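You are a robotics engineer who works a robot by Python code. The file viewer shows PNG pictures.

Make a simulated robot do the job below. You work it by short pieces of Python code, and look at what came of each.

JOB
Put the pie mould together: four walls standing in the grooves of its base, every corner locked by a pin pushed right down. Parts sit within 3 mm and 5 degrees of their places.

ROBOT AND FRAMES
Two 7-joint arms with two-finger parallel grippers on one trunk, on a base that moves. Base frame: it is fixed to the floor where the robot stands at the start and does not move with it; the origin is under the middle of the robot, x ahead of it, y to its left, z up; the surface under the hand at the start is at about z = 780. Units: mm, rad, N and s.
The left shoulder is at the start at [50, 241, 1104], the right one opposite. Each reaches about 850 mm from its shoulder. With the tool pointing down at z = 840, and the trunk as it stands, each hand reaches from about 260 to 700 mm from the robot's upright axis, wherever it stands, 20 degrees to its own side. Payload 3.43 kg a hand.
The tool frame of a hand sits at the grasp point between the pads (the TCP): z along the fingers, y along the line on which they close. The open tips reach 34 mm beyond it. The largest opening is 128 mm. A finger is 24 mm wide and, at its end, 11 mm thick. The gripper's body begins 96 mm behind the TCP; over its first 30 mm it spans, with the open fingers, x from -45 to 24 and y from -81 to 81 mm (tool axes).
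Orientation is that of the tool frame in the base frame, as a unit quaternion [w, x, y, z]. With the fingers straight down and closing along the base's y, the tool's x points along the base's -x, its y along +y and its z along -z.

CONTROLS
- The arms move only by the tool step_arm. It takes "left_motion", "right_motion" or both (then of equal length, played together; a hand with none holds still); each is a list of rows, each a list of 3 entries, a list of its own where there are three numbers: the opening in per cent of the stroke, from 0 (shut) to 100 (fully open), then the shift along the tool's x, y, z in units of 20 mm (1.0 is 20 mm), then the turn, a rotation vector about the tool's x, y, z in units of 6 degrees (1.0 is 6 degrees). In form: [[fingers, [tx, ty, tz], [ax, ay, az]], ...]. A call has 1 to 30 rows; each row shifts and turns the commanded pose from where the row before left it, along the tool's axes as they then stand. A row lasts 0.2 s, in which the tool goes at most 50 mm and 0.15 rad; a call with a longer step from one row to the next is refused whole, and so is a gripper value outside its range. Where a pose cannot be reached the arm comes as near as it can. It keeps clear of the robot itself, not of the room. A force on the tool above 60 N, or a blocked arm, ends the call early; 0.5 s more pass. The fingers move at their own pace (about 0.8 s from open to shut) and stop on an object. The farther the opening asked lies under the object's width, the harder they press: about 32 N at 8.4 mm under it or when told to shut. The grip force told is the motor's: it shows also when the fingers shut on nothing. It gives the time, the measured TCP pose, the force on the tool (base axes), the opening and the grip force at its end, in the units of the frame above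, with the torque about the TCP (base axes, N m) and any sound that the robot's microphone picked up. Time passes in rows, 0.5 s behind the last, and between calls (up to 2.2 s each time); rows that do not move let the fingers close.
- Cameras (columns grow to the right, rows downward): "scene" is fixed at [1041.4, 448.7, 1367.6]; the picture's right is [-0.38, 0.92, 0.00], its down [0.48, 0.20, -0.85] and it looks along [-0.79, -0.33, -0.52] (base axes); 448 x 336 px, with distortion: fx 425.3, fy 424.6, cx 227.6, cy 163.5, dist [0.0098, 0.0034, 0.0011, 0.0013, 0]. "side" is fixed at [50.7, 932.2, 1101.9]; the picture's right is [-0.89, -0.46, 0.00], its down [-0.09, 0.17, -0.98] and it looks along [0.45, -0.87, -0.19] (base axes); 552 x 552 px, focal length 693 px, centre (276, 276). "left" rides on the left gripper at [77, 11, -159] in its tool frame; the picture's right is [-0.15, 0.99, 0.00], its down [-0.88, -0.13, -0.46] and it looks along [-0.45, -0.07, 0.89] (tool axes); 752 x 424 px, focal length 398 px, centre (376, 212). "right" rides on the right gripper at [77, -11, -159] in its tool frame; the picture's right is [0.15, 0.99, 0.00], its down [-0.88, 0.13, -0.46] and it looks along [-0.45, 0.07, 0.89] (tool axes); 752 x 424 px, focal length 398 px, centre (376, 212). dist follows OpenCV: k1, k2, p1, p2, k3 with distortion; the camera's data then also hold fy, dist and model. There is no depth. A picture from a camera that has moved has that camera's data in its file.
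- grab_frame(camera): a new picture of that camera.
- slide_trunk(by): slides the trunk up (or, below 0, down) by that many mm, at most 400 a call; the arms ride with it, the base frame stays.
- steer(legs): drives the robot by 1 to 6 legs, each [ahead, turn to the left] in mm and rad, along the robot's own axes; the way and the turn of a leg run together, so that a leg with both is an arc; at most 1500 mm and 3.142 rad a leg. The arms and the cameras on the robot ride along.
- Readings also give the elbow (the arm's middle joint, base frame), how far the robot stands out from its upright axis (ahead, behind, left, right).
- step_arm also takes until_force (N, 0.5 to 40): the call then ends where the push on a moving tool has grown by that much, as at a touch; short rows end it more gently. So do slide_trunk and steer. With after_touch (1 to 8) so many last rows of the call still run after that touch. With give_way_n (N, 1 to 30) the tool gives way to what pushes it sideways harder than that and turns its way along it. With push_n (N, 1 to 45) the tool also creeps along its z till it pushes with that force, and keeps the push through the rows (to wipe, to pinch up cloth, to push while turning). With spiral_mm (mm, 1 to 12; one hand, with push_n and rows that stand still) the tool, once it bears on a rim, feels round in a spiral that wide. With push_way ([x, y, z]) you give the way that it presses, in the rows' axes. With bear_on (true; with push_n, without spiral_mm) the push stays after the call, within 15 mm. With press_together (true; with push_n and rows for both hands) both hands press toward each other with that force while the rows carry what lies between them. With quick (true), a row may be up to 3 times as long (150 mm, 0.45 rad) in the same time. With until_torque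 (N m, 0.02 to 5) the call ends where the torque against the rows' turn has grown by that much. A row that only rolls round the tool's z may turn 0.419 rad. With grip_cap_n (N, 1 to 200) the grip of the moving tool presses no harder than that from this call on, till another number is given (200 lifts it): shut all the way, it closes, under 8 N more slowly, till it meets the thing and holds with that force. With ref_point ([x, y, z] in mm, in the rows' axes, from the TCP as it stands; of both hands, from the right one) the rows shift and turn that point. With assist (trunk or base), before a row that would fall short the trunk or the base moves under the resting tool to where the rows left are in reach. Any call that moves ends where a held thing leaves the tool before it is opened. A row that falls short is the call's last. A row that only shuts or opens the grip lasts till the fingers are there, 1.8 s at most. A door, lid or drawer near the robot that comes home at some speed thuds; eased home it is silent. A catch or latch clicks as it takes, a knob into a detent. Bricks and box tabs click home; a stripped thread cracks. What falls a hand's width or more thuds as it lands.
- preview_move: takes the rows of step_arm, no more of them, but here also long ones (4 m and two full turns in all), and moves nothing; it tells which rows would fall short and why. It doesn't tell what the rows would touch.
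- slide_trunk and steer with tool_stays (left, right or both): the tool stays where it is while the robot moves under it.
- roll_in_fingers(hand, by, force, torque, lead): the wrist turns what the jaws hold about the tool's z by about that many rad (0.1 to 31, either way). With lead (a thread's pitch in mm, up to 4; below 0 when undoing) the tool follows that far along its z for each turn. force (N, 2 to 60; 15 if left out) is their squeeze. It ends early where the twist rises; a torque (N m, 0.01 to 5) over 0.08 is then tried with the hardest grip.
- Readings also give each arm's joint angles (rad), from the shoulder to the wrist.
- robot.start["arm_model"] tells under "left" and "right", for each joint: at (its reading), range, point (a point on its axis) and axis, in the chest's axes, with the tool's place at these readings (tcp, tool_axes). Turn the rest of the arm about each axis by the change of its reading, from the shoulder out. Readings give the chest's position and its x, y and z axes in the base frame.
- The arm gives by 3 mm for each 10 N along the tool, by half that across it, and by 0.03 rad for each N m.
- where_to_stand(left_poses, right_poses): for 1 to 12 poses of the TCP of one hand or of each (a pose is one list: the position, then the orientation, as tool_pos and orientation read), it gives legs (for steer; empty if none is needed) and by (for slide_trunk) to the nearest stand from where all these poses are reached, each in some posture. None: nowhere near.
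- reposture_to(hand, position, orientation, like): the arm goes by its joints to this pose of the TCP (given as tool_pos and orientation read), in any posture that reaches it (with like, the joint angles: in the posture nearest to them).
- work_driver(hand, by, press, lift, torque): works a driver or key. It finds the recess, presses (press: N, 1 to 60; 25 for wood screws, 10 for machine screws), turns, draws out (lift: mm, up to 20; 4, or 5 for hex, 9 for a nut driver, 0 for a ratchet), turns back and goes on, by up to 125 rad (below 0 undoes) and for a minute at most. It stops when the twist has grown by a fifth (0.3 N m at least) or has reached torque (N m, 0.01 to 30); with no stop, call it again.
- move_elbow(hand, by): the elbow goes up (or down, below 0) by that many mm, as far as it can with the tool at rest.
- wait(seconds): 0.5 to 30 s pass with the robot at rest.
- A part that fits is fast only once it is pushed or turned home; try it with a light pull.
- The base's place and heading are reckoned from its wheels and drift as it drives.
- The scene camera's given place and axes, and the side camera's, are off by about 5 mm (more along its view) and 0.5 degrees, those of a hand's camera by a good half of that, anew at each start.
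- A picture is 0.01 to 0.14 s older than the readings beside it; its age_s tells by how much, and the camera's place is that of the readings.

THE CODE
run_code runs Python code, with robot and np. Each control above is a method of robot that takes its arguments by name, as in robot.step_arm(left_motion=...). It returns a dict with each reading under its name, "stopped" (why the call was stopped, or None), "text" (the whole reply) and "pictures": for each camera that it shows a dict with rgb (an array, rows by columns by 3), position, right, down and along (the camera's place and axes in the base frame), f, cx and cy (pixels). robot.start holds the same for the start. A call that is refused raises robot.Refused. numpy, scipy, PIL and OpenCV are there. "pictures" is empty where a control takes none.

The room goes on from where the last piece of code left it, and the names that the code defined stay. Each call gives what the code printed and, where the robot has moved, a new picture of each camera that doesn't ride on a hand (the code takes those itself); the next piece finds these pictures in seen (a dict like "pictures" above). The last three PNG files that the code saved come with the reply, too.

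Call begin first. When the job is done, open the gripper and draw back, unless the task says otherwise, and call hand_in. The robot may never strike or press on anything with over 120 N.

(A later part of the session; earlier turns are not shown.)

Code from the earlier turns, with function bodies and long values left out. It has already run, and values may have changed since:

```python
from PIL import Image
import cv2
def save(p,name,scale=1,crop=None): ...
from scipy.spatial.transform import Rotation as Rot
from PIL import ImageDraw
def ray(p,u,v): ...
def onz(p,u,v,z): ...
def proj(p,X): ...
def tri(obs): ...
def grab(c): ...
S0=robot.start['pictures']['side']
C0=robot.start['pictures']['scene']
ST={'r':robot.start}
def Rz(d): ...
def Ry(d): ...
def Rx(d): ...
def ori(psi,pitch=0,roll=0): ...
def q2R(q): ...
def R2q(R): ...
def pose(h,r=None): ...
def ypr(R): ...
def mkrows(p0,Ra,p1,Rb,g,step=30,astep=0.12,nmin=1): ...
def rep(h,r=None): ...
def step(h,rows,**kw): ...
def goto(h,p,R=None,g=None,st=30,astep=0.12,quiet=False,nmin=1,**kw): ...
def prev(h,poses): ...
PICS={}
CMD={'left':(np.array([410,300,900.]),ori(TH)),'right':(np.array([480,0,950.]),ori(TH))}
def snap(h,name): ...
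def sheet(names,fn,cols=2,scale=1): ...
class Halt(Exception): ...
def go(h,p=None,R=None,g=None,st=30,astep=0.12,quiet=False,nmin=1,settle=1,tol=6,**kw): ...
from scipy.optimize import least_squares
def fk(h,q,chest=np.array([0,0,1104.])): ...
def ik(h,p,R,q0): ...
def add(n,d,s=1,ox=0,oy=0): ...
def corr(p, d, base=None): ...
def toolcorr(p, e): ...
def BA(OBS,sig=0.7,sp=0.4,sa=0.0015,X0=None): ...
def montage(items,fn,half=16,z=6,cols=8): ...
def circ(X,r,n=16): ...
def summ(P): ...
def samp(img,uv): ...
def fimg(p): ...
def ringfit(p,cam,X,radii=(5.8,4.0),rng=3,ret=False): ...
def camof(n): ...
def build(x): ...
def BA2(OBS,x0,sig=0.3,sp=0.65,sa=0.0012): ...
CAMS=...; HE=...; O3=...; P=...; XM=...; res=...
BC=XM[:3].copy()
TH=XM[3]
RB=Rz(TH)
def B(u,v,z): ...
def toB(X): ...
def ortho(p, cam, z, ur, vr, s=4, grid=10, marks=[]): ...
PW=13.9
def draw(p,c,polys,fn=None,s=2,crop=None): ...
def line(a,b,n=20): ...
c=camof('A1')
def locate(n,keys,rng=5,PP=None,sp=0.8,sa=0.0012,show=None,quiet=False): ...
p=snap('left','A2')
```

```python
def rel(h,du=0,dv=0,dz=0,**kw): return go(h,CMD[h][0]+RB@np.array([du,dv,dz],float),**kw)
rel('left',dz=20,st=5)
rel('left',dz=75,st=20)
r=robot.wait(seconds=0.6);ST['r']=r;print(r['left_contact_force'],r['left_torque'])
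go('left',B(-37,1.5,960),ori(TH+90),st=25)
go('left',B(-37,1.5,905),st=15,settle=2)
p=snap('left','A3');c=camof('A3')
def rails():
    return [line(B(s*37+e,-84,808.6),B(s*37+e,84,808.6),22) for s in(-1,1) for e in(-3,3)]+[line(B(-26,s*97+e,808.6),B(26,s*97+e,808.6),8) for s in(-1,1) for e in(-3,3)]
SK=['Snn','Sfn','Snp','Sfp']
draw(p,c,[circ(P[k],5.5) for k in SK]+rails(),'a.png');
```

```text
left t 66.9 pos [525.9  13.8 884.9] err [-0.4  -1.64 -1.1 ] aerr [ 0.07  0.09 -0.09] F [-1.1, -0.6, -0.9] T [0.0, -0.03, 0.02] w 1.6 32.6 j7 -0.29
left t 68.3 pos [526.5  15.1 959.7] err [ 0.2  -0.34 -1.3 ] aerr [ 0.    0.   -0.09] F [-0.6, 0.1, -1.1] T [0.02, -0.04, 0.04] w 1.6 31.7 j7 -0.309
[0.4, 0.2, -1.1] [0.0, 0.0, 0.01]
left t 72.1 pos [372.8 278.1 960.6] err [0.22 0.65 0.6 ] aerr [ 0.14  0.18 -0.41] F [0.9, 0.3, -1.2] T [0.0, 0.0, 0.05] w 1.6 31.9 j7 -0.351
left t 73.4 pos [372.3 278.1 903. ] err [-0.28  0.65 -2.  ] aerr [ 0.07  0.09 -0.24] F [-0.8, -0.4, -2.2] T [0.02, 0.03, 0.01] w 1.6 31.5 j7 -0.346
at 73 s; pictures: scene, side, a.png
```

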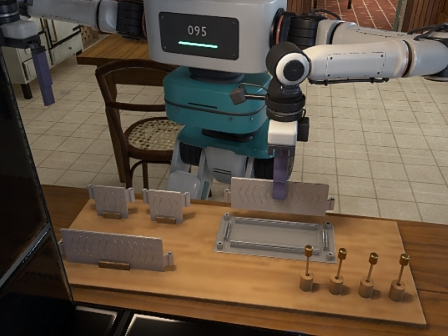

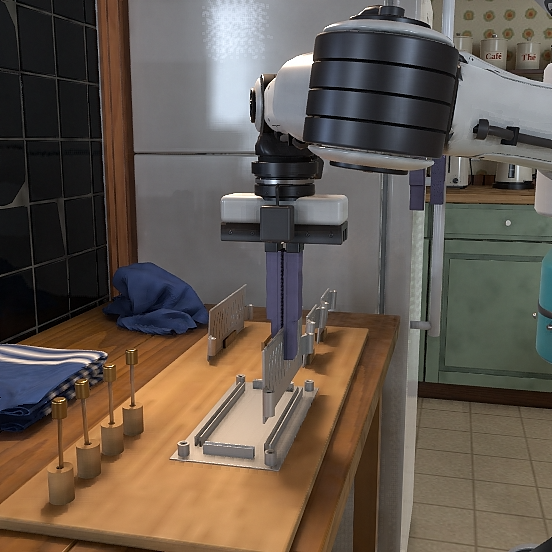

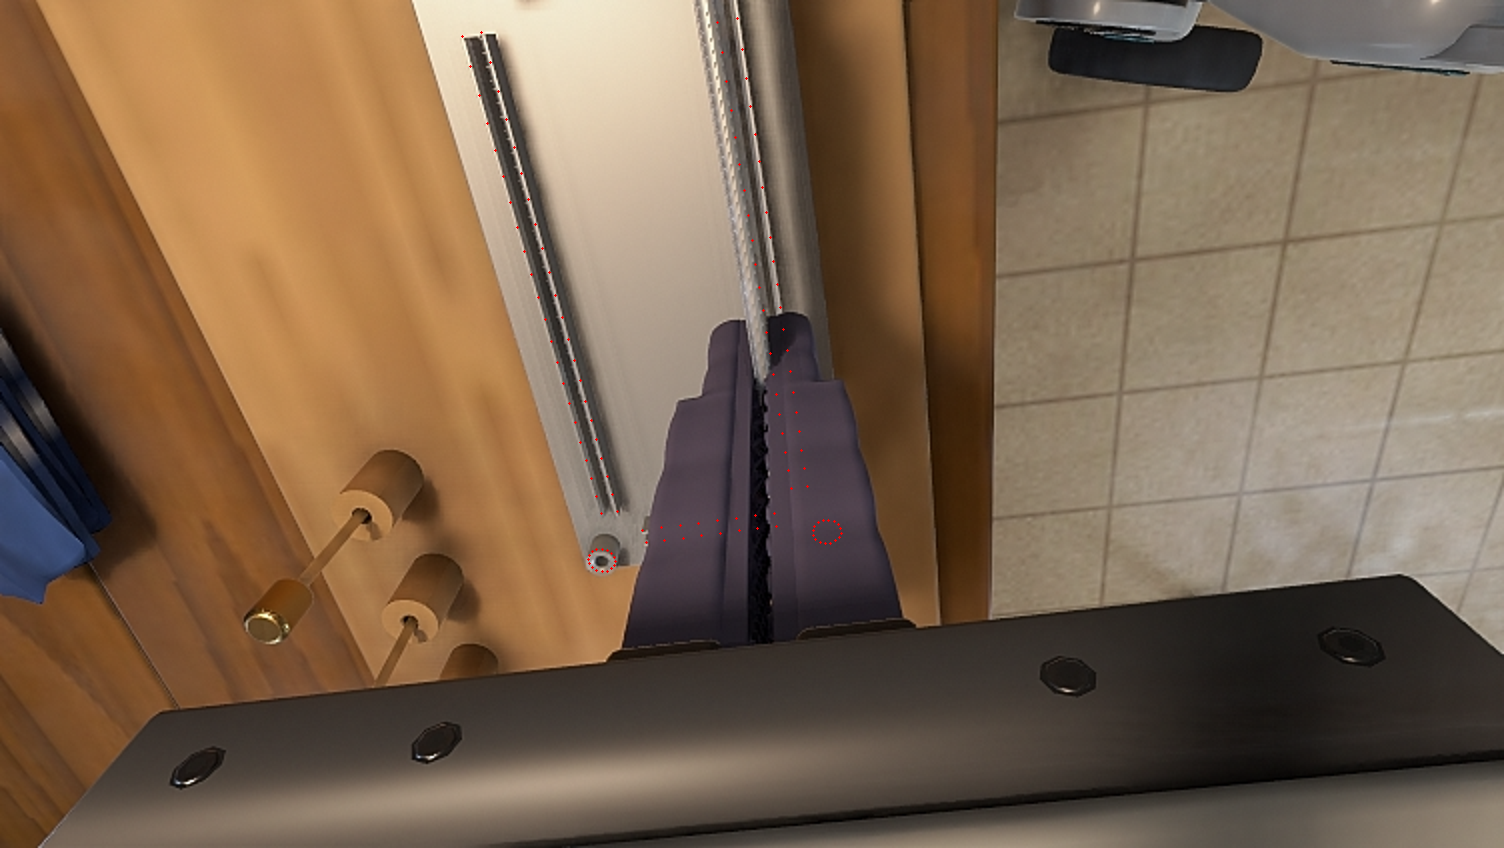

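```python
go('left',B(-37,1.5,883),st=6,settle=2)
p=snap('left','A4');locate('A4',['Sfp'],rng=3);c=CAMS['A4']
def T2W(p,X,vis=True):
    tp,tR=(p['vp'],p['vR']) if vis and 'vp' in p else (p['tp'],p['tR']);return tp+np.array(X,float)@tR.T
a=draw(p,c,[circ(P[k],5.5) for k in SK]+rails(),None,6,(330,0,420,170))
b=draw(p,c,[T2W(p,line([80,e,z],[10,e,z],10)) for e,z in((1.2,-7),(-1.2,-7),(1.2,68))],None,6,(330,0,420,170))
d=draw(p,c,[circ(P[k],5.5) for k in SK]+rails(),None,3,(200,0,330,340))
save(np.hstack([a,b,d]),'a.png')
save(grab('side'),'b.png',6,(230,340,330,480))
```

```text
left t 74.7 pos [373.8 276.9 881.1] err [ 1.22 -0.55 -1.9 ] aerr [ 0.    0.   -0.24] F [-0.7, -0.5, -1.5] T [0.0, 0.01, 0.02] w 1.6 31.8 j7 -0.34
A4 tool(B) vis [-36.51   0.54 880.78] read [-35.95   0.67 881.1 ] cmd [-37.    1.5 883. ] ypr [103.81   0.01   0.01] res 0.05
at 75 s; pictures: scene, side, a.png, b.png
```

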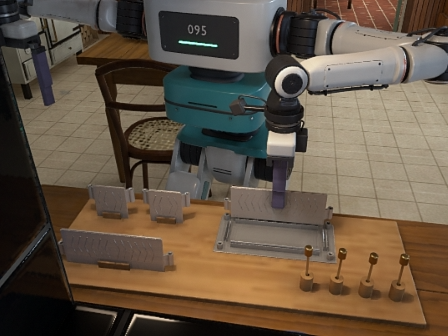

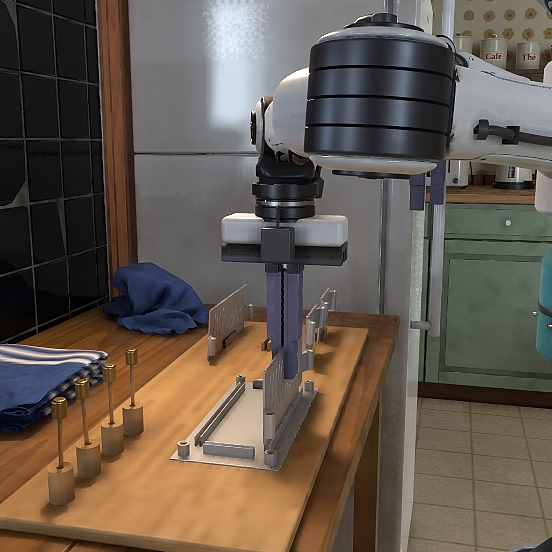

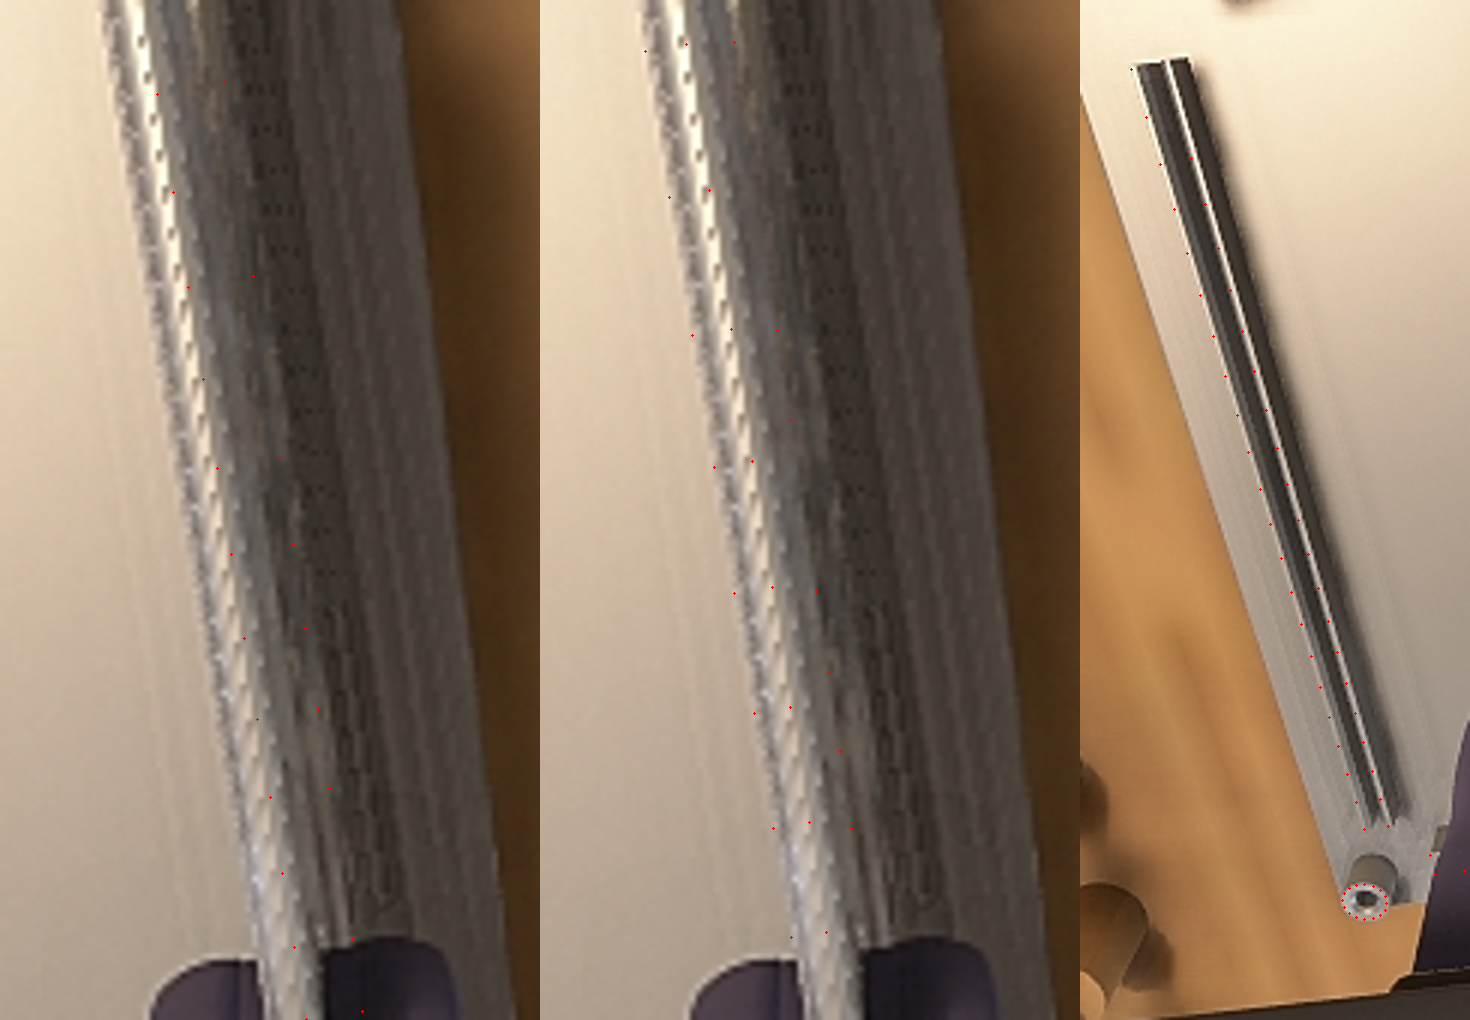

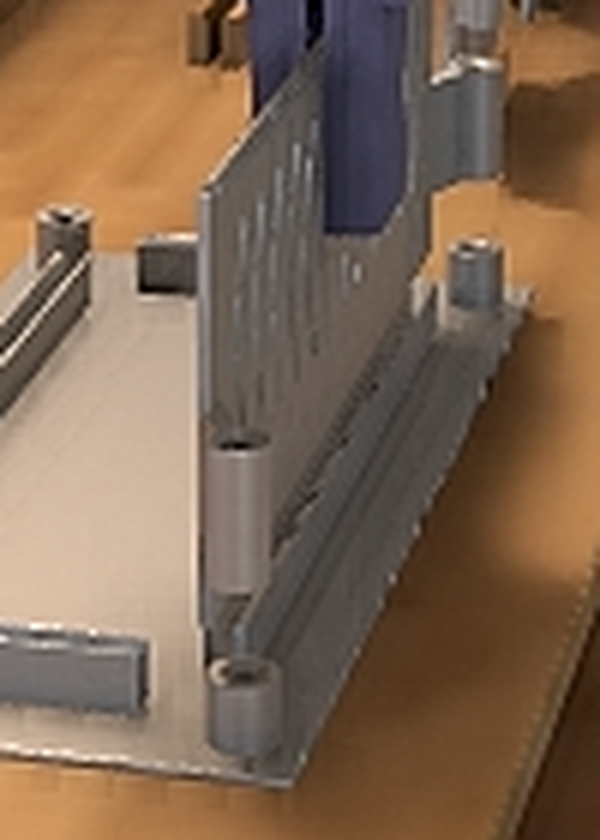

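```python
go('left',CMD['left'][0]+RB@[-0.8,0.8,0],ori(TH+90.15),settle=1)
r=rel('left',dz=-20,st=1.5,settle=0,until_force=5)
print(toB(pose('left')[0]))
p=snap('left','A5');locate('A5',['Sfp'],rng=3);c=CAMS['A5']
draw(p,c,[circ(P[k],5.5) for k in SK]+rails(),'a.png')
save(grab('side'),'b.png',6,(230,340,330,480))
```

```text
left t 75.2 pos [373.1 278.2 881.7] err [ 1.49  0.17 -1.3 ] aerr [ 0.09 -0.07  0.18] F [0.0, -0.3, -1.8] T [0.0, -0.02, 0.01] w 1.6 32.2 j7 -0.332
STOPPED stopped in row 13 (left hand): the force on the tool changed by as much as was asked; the commanded pose now lies on the row's line, as far along as the tool got
left t 78.3 pos [371.9 279.4 867.7] err [0.29 1.37 4.7 ] aerr [ 0.09 -0.07  0.02] F [0.3, -0.3, 1.2] T [0.01, -0.03, -0.09] w 1.6 32.3 j7 -0.333
[-37.18   3.55 867.7 ]
A5 tool(B) vis [-37.24   4.17 868.18] read [-37.18   3.55 867.7 ] cmd [-37.18   3.55 867.7 ] ypr [104.23  -0.08  -0.09] res 0.07
at 78 s; pictures: scene, side, a.png, b.png
```

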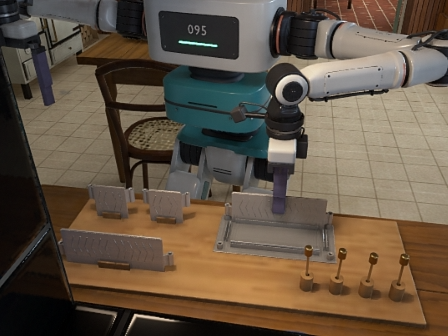

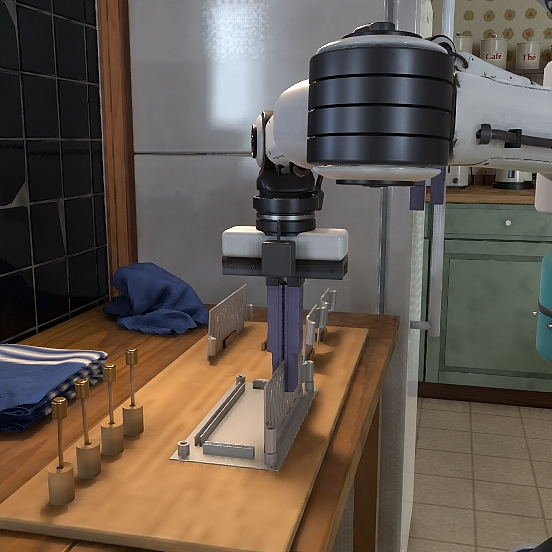

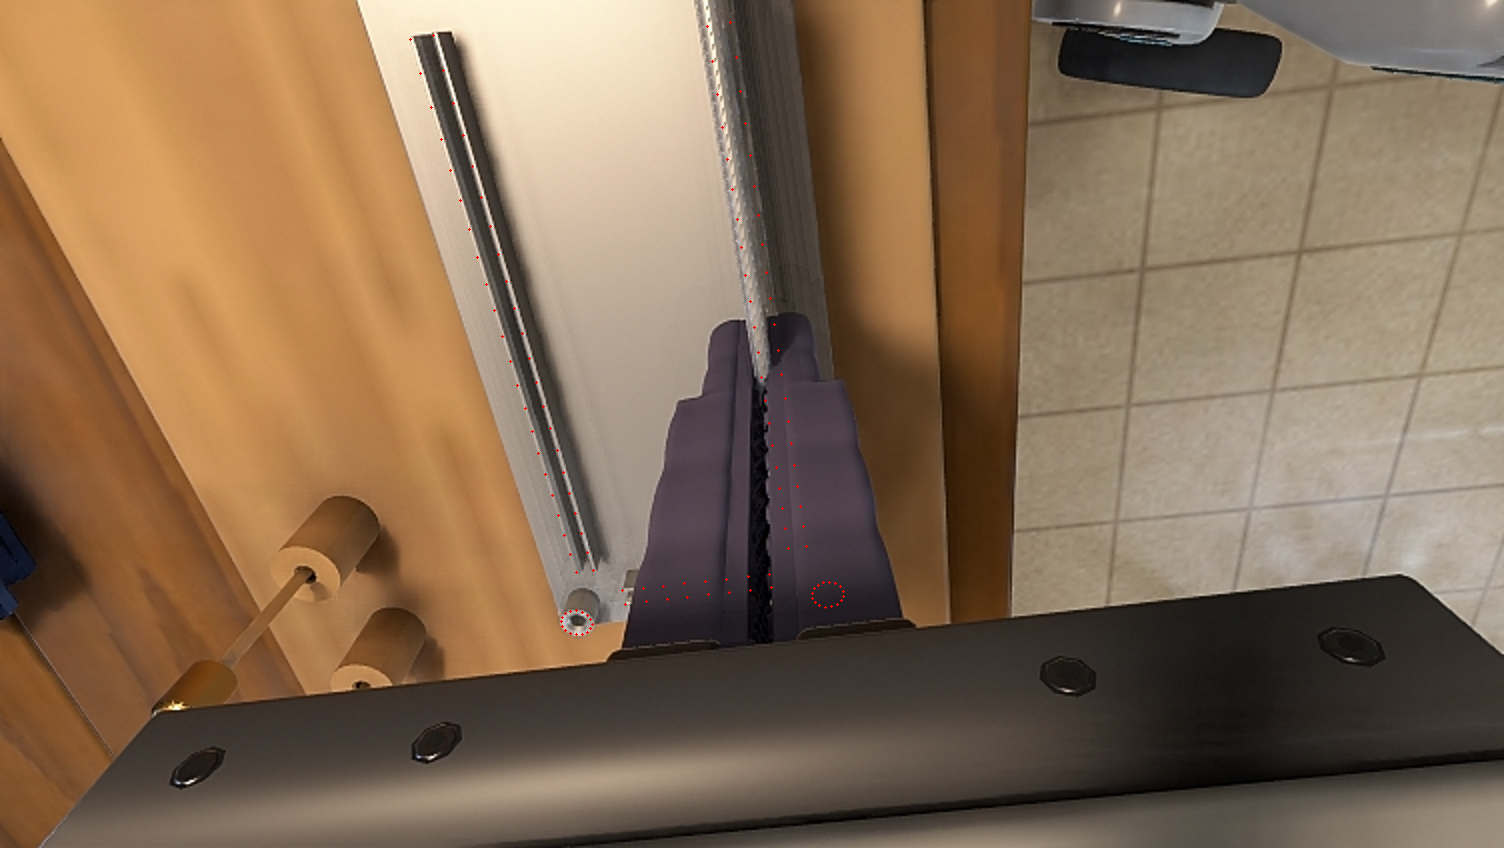

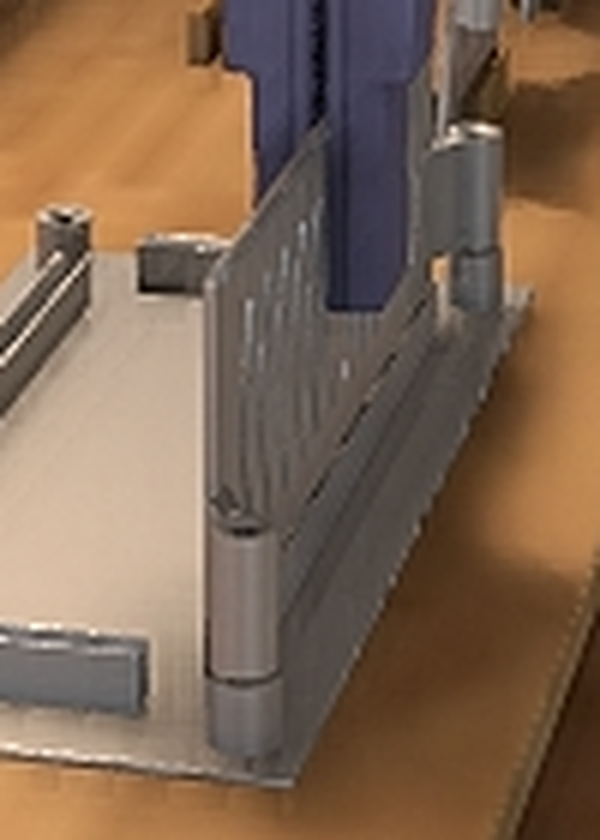

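```python
r=rel('left',dv=-2.3,dz=0.7,st=0.8,settle=2)
p=snap('left','A6');locate('A6',['Sfp'],rng=3);c=CAMS['A6']
a=draw(p,c,[circ(P[k],5.5) for k in SK]+rails(),None,8,(190,0,250,50))
b=draw(p,c,[circ(P[k],5.5) for k in SK]+rails(),None,8,(260,275,320,325))
save(np.hstack([a,b]),'a.png')
save(grab('scene'),'b.png',10,(210,185,345,260))
```

```text
left t 79.5 pos [372.  275.5 868.5] err [-0.46 -1.67  0.1 ] aerr [ 0.18 -0.14 -0.16] F [2.7, 1.1, -1.2] T [0.07, -0.11, -0.06] w 1.6 31.8 j7 -0.323
A6 tool(B) vis [-38.16  -1.52 867.46] read [-38.03  -0.25 868.5 ] cmd [-37.18   1.25 868.4 ] ypr [104.05  -0.19  -0.26] res 0.13
at 80 s; pictures: scene, side, a.png, b.png
```

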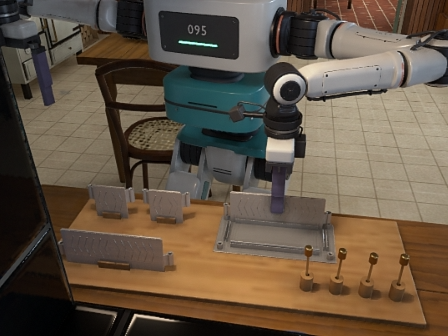

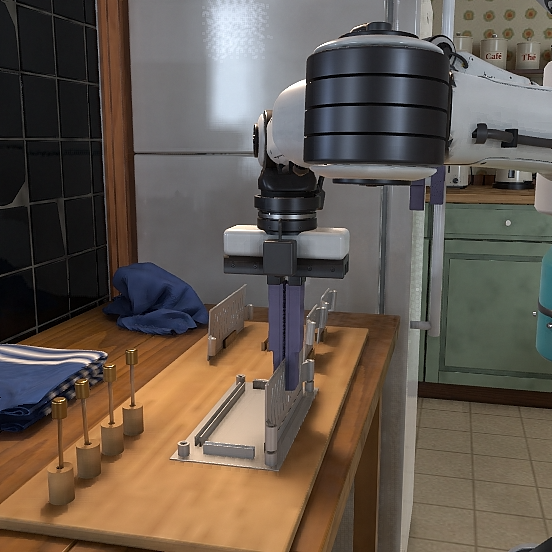

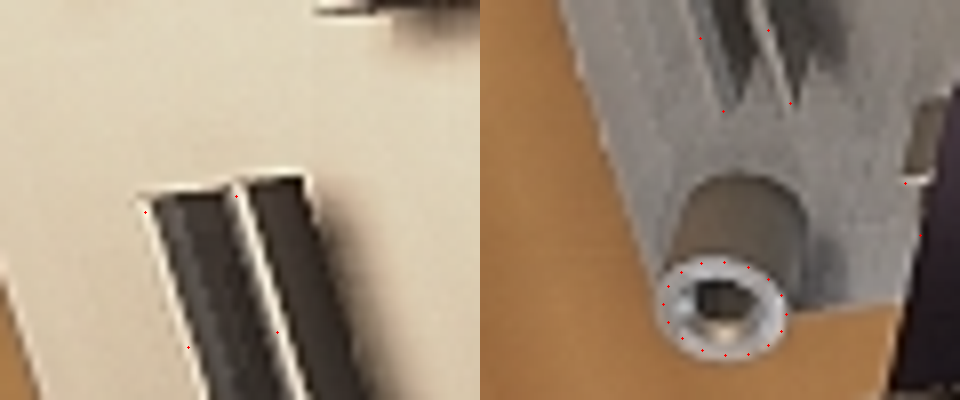

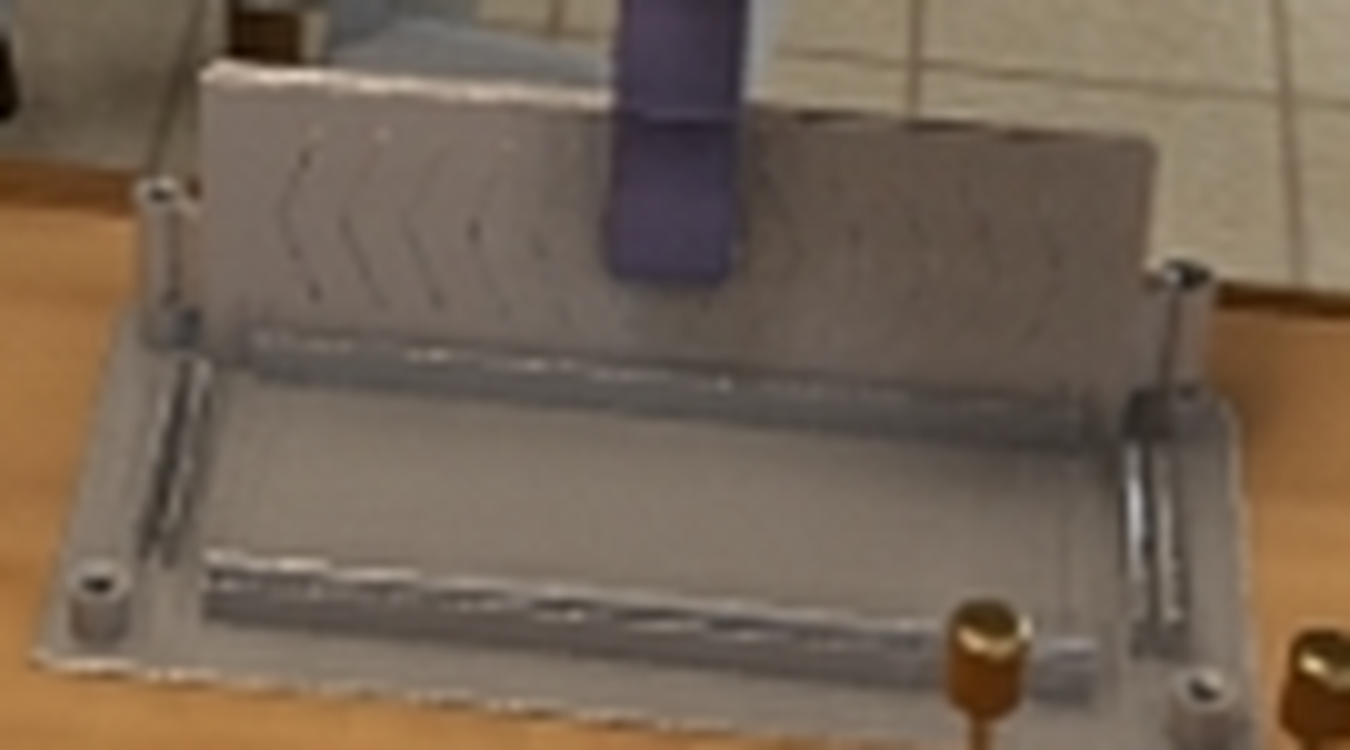

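```python
CMD['left']=(B(-37.8,0,868.4),ori(TH+90.15))
_go0=go
def go(h,p=None,R=None,**kw):
    p0,Ra=CMD[h]
    r=_go0(h,p,R,**kw)
    if r['stopped'] and "row's line" in r['stopped'] and p is not None:
        d=np.array(p,float)-p0;n=np.linalg.norm(d);d/=n;s=(pose(h)[0]-p0)@d
        CMD[h]=(p0+d*s,Ra if R is None else R)
    return r
def track(pa,pb,box):
    a=cv2.cvtColor(pa['rgb'],cv2.COLOR_RGB2GRAY).astype(np.float32);b=cv2.cvtColor(pb['rgb'],cv2.COLOR_RGB2GRAY).astype(np.float32)
    x0,y0,x1,y1=box;m=cv2.matchTemplate(b[max(0,y0-15):y1+15,max(0,x0-15):x1+15],a[y0:y1,x0:x1],cv2.TM_CCOEFF_NORMED)
    j,i=np.unravel_index(m.argmax(),m.shape);W=np.array([[1,0,max(0,x0-15)+i],[0,1,max(0,y0-15)+j]],np.float32)
    try:_,W=cv2.findTransformECC(a[y0:y1,x0:x1],b,W,cv2.MOTION_TRANSLATION,(3,50,1e-5),None,1)
    except Exception as e: print('ecc fail')
    return np.array([W[0,2]-x0,W[1,2]-y0])
for i,(du,dv) in enumerate([(0,0),(0.7,0.7),(0,0.7),(0,0)]):
    rel('left',du=du,dv=dv,settle=2)
    p=snap('left','T');locate('T',['Sfp'],rng=3)
    print('   px',track(PICS['A6'],p,(198,14,238,44)),track(PICS['A6'],p,(275,290,305,322)),ST['r']['chest position'])
```

```text
left t 80.2 pos [371.9 275.5 868.5] err [-0.26 -0.3   0.1 ] aerr [ 0.27 -0.21 -0.14] F [2.1, 0.5, -0.4] T [0.05, -0.12, -0.09] w 1.6 31.8 j7 -0.323
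T tool(B) vis [-38.31  -1.47 867.45] read [-38.13  -0.23 868.5 ] cmd [-37.8   0.  868.4] ypr [104.05  -0.19  -0.26] res 0.13
   px [-0.02  0.01] [-0.04  0.06] [0.1, 0.0, 1103.3]
left t 81.0 pos [372.6 277.  869.3] err [-0.07  0.35  0.9 ] aerr [0.07 0.09 0.02] F [0.5, -0.7, -0.4] T [-0.01, -0.03, -0.03] w 1.6 31.6 j7 -0.328
T tool(B) vis [-37.01   1.22 869.46] read [-37.09   1.06 869.3 ] cmd [-37.1   0.7 868.4] ypr [104.22  -0.09   0.07] res 0.02
   px [-0.02 -2.02] [-0.31 -1.13] [0.0, -0.1, 1103.3]
left t 81.7 pos [372.  277.8 868.5] err [-0.5   0.47  0.1 ] aerr [0.07 0.09 0.02] F [0.9, -0.3, -2.3] T [-0.01, -0.06, -0.01] w 1.6 32.1 j7 -0.332
T tool(B) vis [-39.76   2.24 867.93] read [-37.47   1.98 868.5 ] cmd [-37.1   1.4 868.4] ypr [104.24  -0.08   0.09] res 0.14
   px [-0.89 -4.54] [-0.82 -1.75] [0.0, -0.1, 1103.2]
left t 82.4 pos [372.2 278.  869. ] err [-0.3   0.67  0.6 ] aerr [0.07 0.09 0.02] F [0.4, 0.1, -1.4] T [0.01, -0.04, 0.01] w 1.6 32.1 j7 -0.33
T tool(B) vis [-39.     2.18 868.4 ] read [-37.23   2.12 869.  ] cmd [-37.1   1.4 868.4] ypr [104.24  -0.08   0.09] res 0.12
   px [-0.26 -4.87] [-0.65 -2.46] [0.0, -0.1, 1103.3]
at 82 s; pictures: scene, side
```

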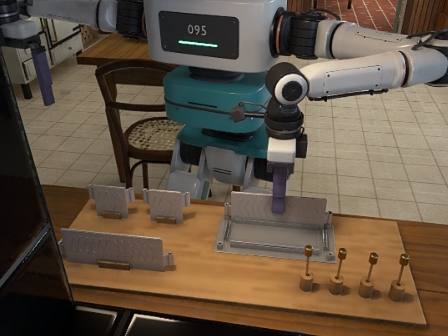

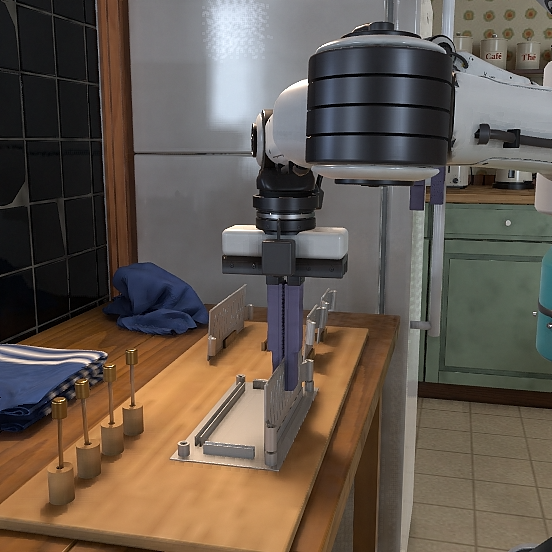

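```python
rel('left',dz=-0.8,settle=1)
go('left',g=8,settle=1);go('left',g=20,settle=1)
rel('left',dz=70,st=15)
go('left',B(-25,0,935),ori(TH),g=100,settle=2)
snap('left','A7')
go('left',B(25,0,935),ori(TH),g=100,settle=2)
snap('left','A8')
sheet(['A7','A8'],'a.png',1,2)
```

```text
left t 82.9 pos [372.2 277.9 868.8] err [-0.3   0.57  1.2 ] aerr [0.07 0.09 0.02] F [0.6, 0.4, -1.6] T [-0.01, 0.05, -0.06] w 1.6 31.7 j7 -0.332
left t 83.9 pos [372.2 277.9 868.7] err [-0.3   0.57  1.1 ] aerr [0.07 0.09 0.02] F [-0.7, 0.4, -0.2] T [-0.03, 0.0, -0.03] w 10.5 0.1 j7 -0.332
left t 84.9 pos [372.4 277.9 868.3] err [-0.1   0.57  0.7 ] aerr [0.07 0.09 0.02] F [0.2, -0.3, 0.2] T [-0.01, 0.02, 0.0] w 25.8 0.0 j7 -0.332
left t 86.3 pos [373.3 275.6 939.1] err [ 0.8  -1.73  1.5 ] aerr [0.07 0.09 0.02] F [0.3, -0.3, 0.1] T [0.0, -0.02, 0.01] w 25.8 0.1 j7 -0.332
left t 89.6 pos [385.1 279.4 934.8] err [ 0.52  0.49 -0.2 ] aerr [-0.13  0.1  -0.04] F [-0.3, -0.5, 1.6] T [0.02, 0.0, 0.01] w 127.7 0.0 j7 -1.937
left t 90.6 pos [433.4 289.8 934.6] err [ 0.31 -1.25 -0.4 ] aerr [-0.01  0.11 -0.04] F [-0.2, -0.5, 0.3] T [0.0, -0.04, -0.01] w 127.7 0.0 j7 -2.058
at 91 s; pictures: scene, side, a.png
```

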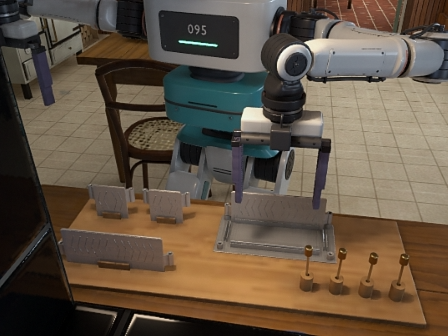

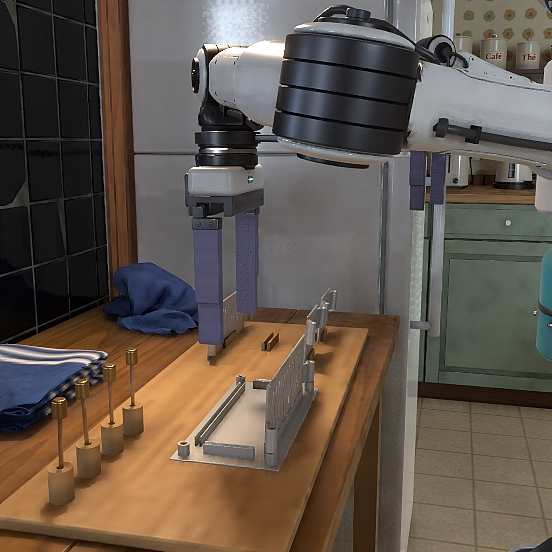

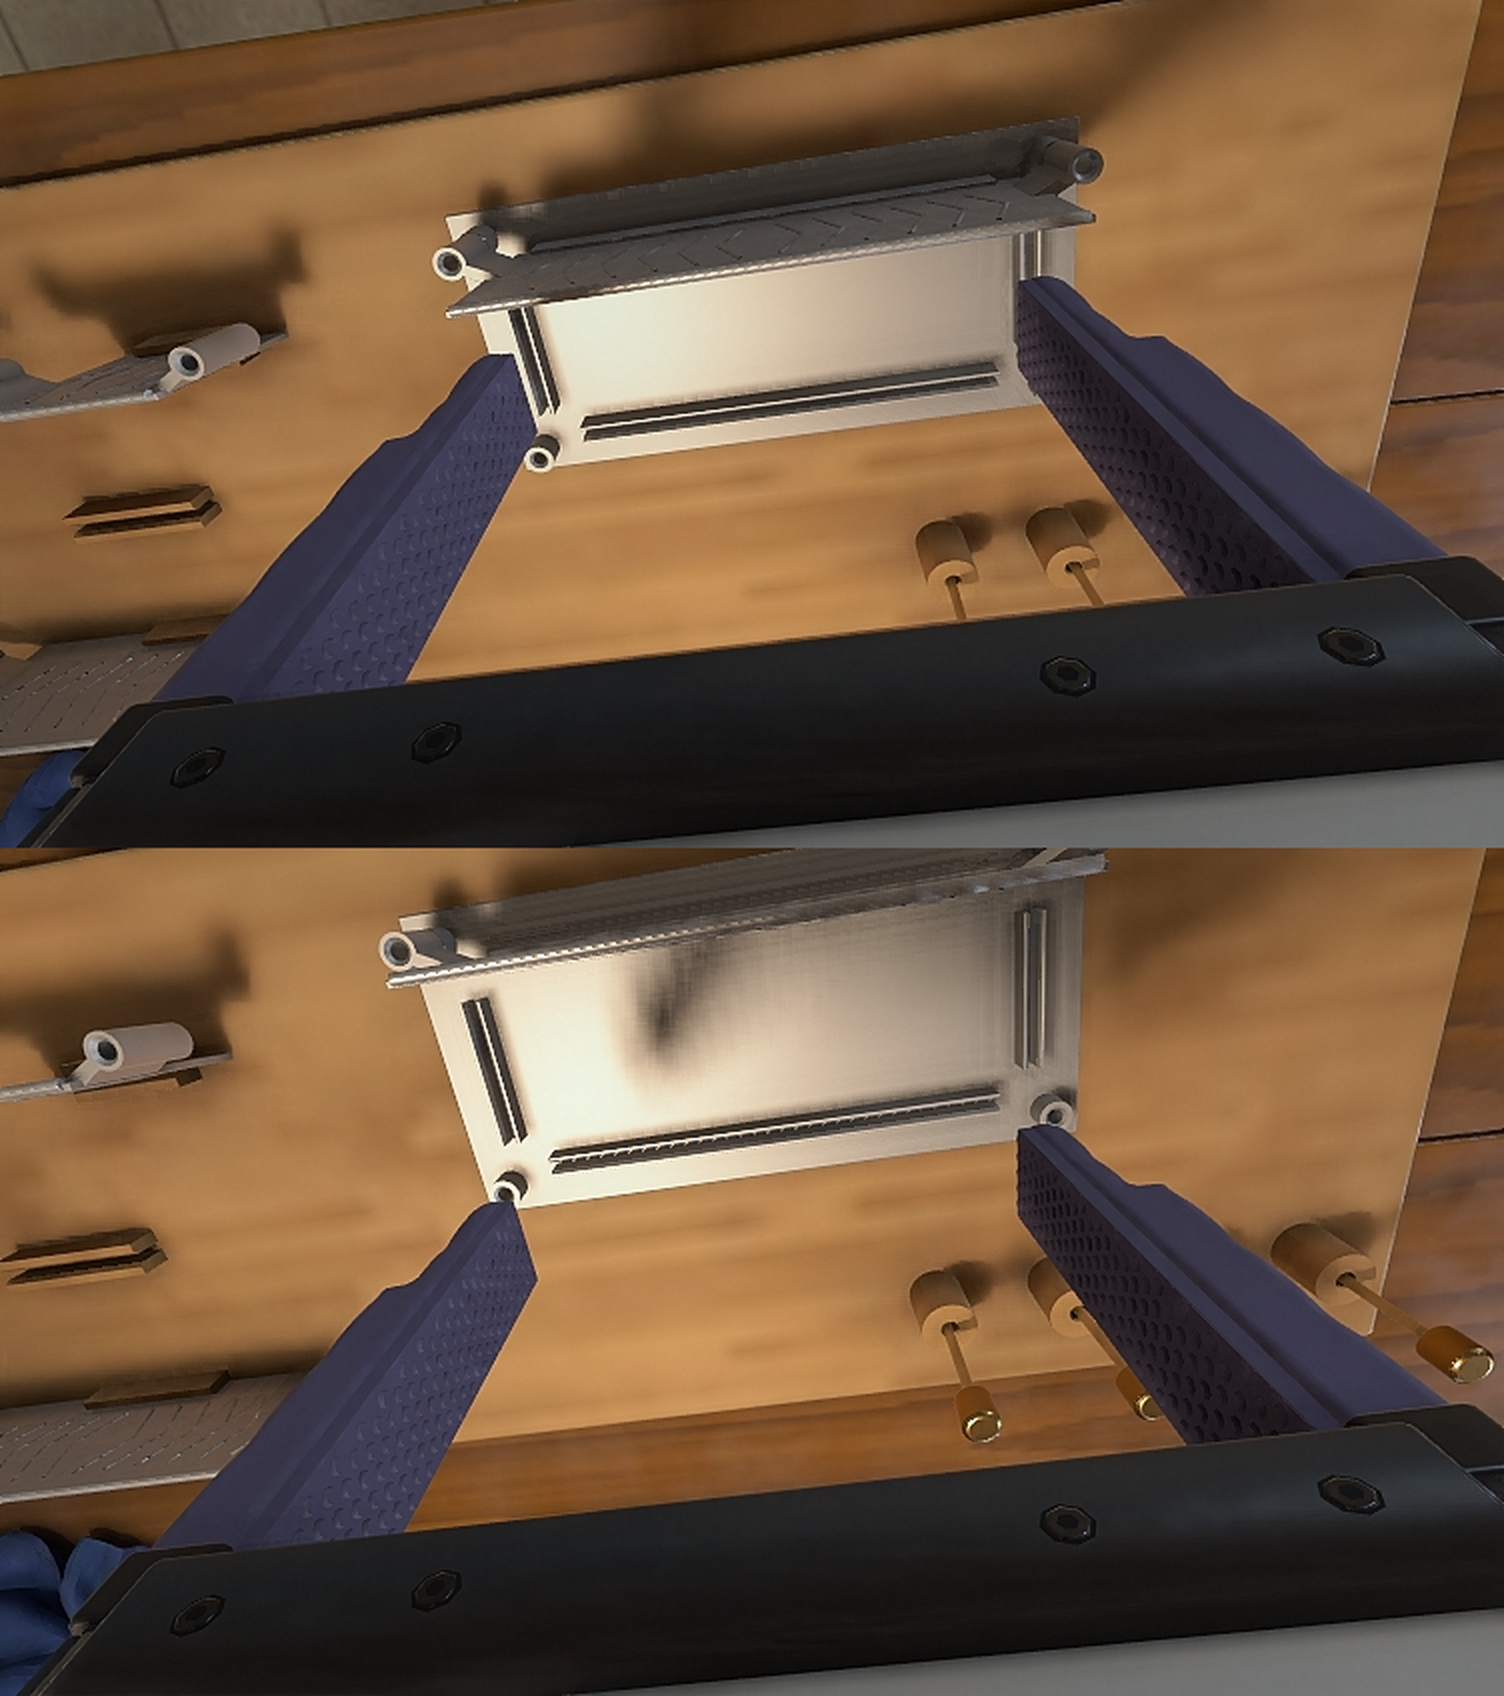

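```python
locate('A7',['Sfn','Cp'],rng=3,show='b.png');locate('A8',['Sfp','Cp','Sfn'],rng=3)
def meas(n,X,rng=4):
    uv,s=ringfit(PICS[n],CAMS[n],X,(5.5,3.7),rng);return toB(onz(CAMS[n],*uv,X[2])),uv
ZL=XM[16]+2.7;ZS=XM[17]+2.7
for n,u,v in(('A7',-46,-105),('A7',-46,105),('A8',-46,-105)): print(n,meas(n,B(u,v,ZL)))
c=CAMS['A7'];p=PICS['A7']
ov=[circ(B(u,v,z),5.5,24) for u in(-45,45) for v in(-105,105) for z in(XM[2],ZL)]+rails()
save(np.hstack([draw(p,c,ov,None,10,(205,95,275,165)),draw(p,c,ov,None,10,(495,45,565,115))]),'a.png')
C1=grab('scene');S1=grab('side')
print(track(S0,S1,(165,435,215,465)),track(C0,C1,(210,235,250,258)))
```

```text
A7 tool(B) vis [-24.81  -0.14 935.2 ] read [-24.38   0.35 934.8 ] cmd [-25.   0. 935.] ypr [14.06  0.19 -0.13] res 1.27
A8 tool(B) vis [ 25.14  -2.4  934.91] read [ 25.    -1.29 934.6 ] cmd [ 25.  -0. 935.] ypr [14.17  0.17 -0.01] res 0.91
A7 (array([ -45.32, -104.11,  836.48]), array([224.57, 132.19]))
A7 (array([-46.  , 104.57, 836.48]), array([542.5 ,  83.33]))
A8 (array([ -45.13, -104.17,  836.48]), array([198.58,  52.  ]))
[0.1  0.08] [-0.02 -0.  ]
at 91 s; pictures: b.png, a.png
```

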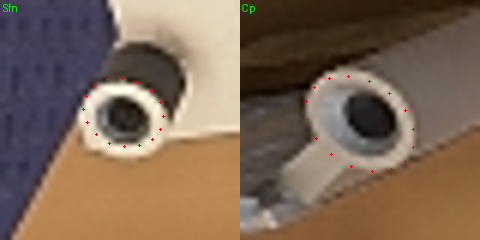

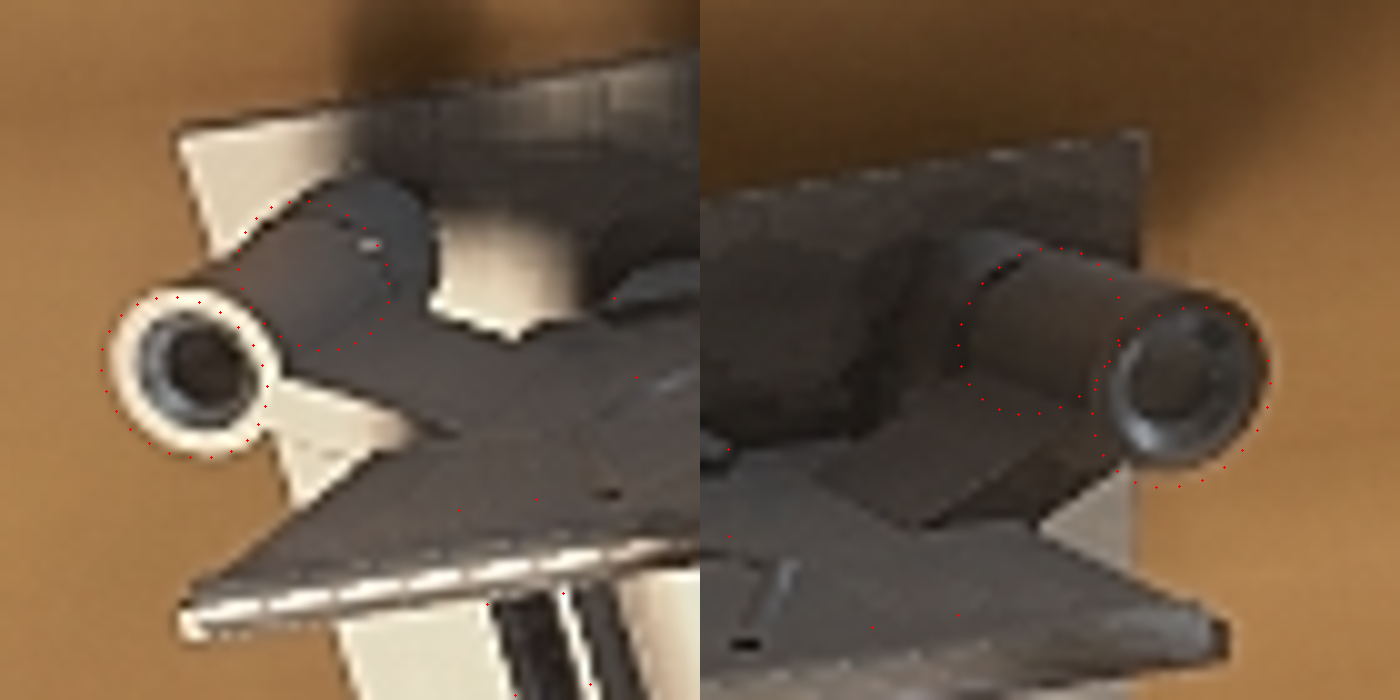

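```python
go('left',B(60,-150,950),ori(TH+50),g=25,settle=0)
go('left',B(118,-320,940),ori(PW+90),settle=2)
p=snap('left','B0');draw(p,camof('B0'),[circ(P[k],5.5) for k in P if k[0]!='A'],'a.png')
go('left',B(118,-290,925),settle=0)
go('left',B(118,-290,866),st=15,settle=2)
p=snap('left','B1');c=camof('B1')
draw(p,c,[circ(P[k],5.5) for k in P if k[0]!='A'],'b.png');
```

```text
left t 92.6 pos [504.1 153.2 950.6] err [ 0.64 -0.84  0.6 ] aerr [0.11 0.47 0.06] F [0.2, 0.6, 0.3] T [-0.04, -0.02, 0.06] w 31.7 0.0 j7 -1.065
left t 94.7 pos [602.5   1.2 938.7] err [ 1.5  -2.01 -1.3 ] aerr [0.   0.   0.16] F [-0.1, 1.1, 0.0] T [0.02, -0.01, -0.02] w 31.7 0.0 j7 -0.717
left t 95.7 pos [593.3  30.7 925.9] err [-0.42 -1.61  0.9 ] aerr [ 0.09 -0.07  0.07] F [-0.4, 0.5, 0.5] T [0.02, 0.03, 0.02] w 31.7 0.0 j7 -0.6
left t 96.9 pos [593.8  30.7 865.6] err [ 0.08 -1.61 -0.4 ] aerr [0.   0.   0.07] F [-1.0, 1.0, 0.0] T [-0.01, 0.0, -0.02] w 31.7 0.1 j7 -0.581
at 97 s; pictures: scene, side, a.png, b.png
```

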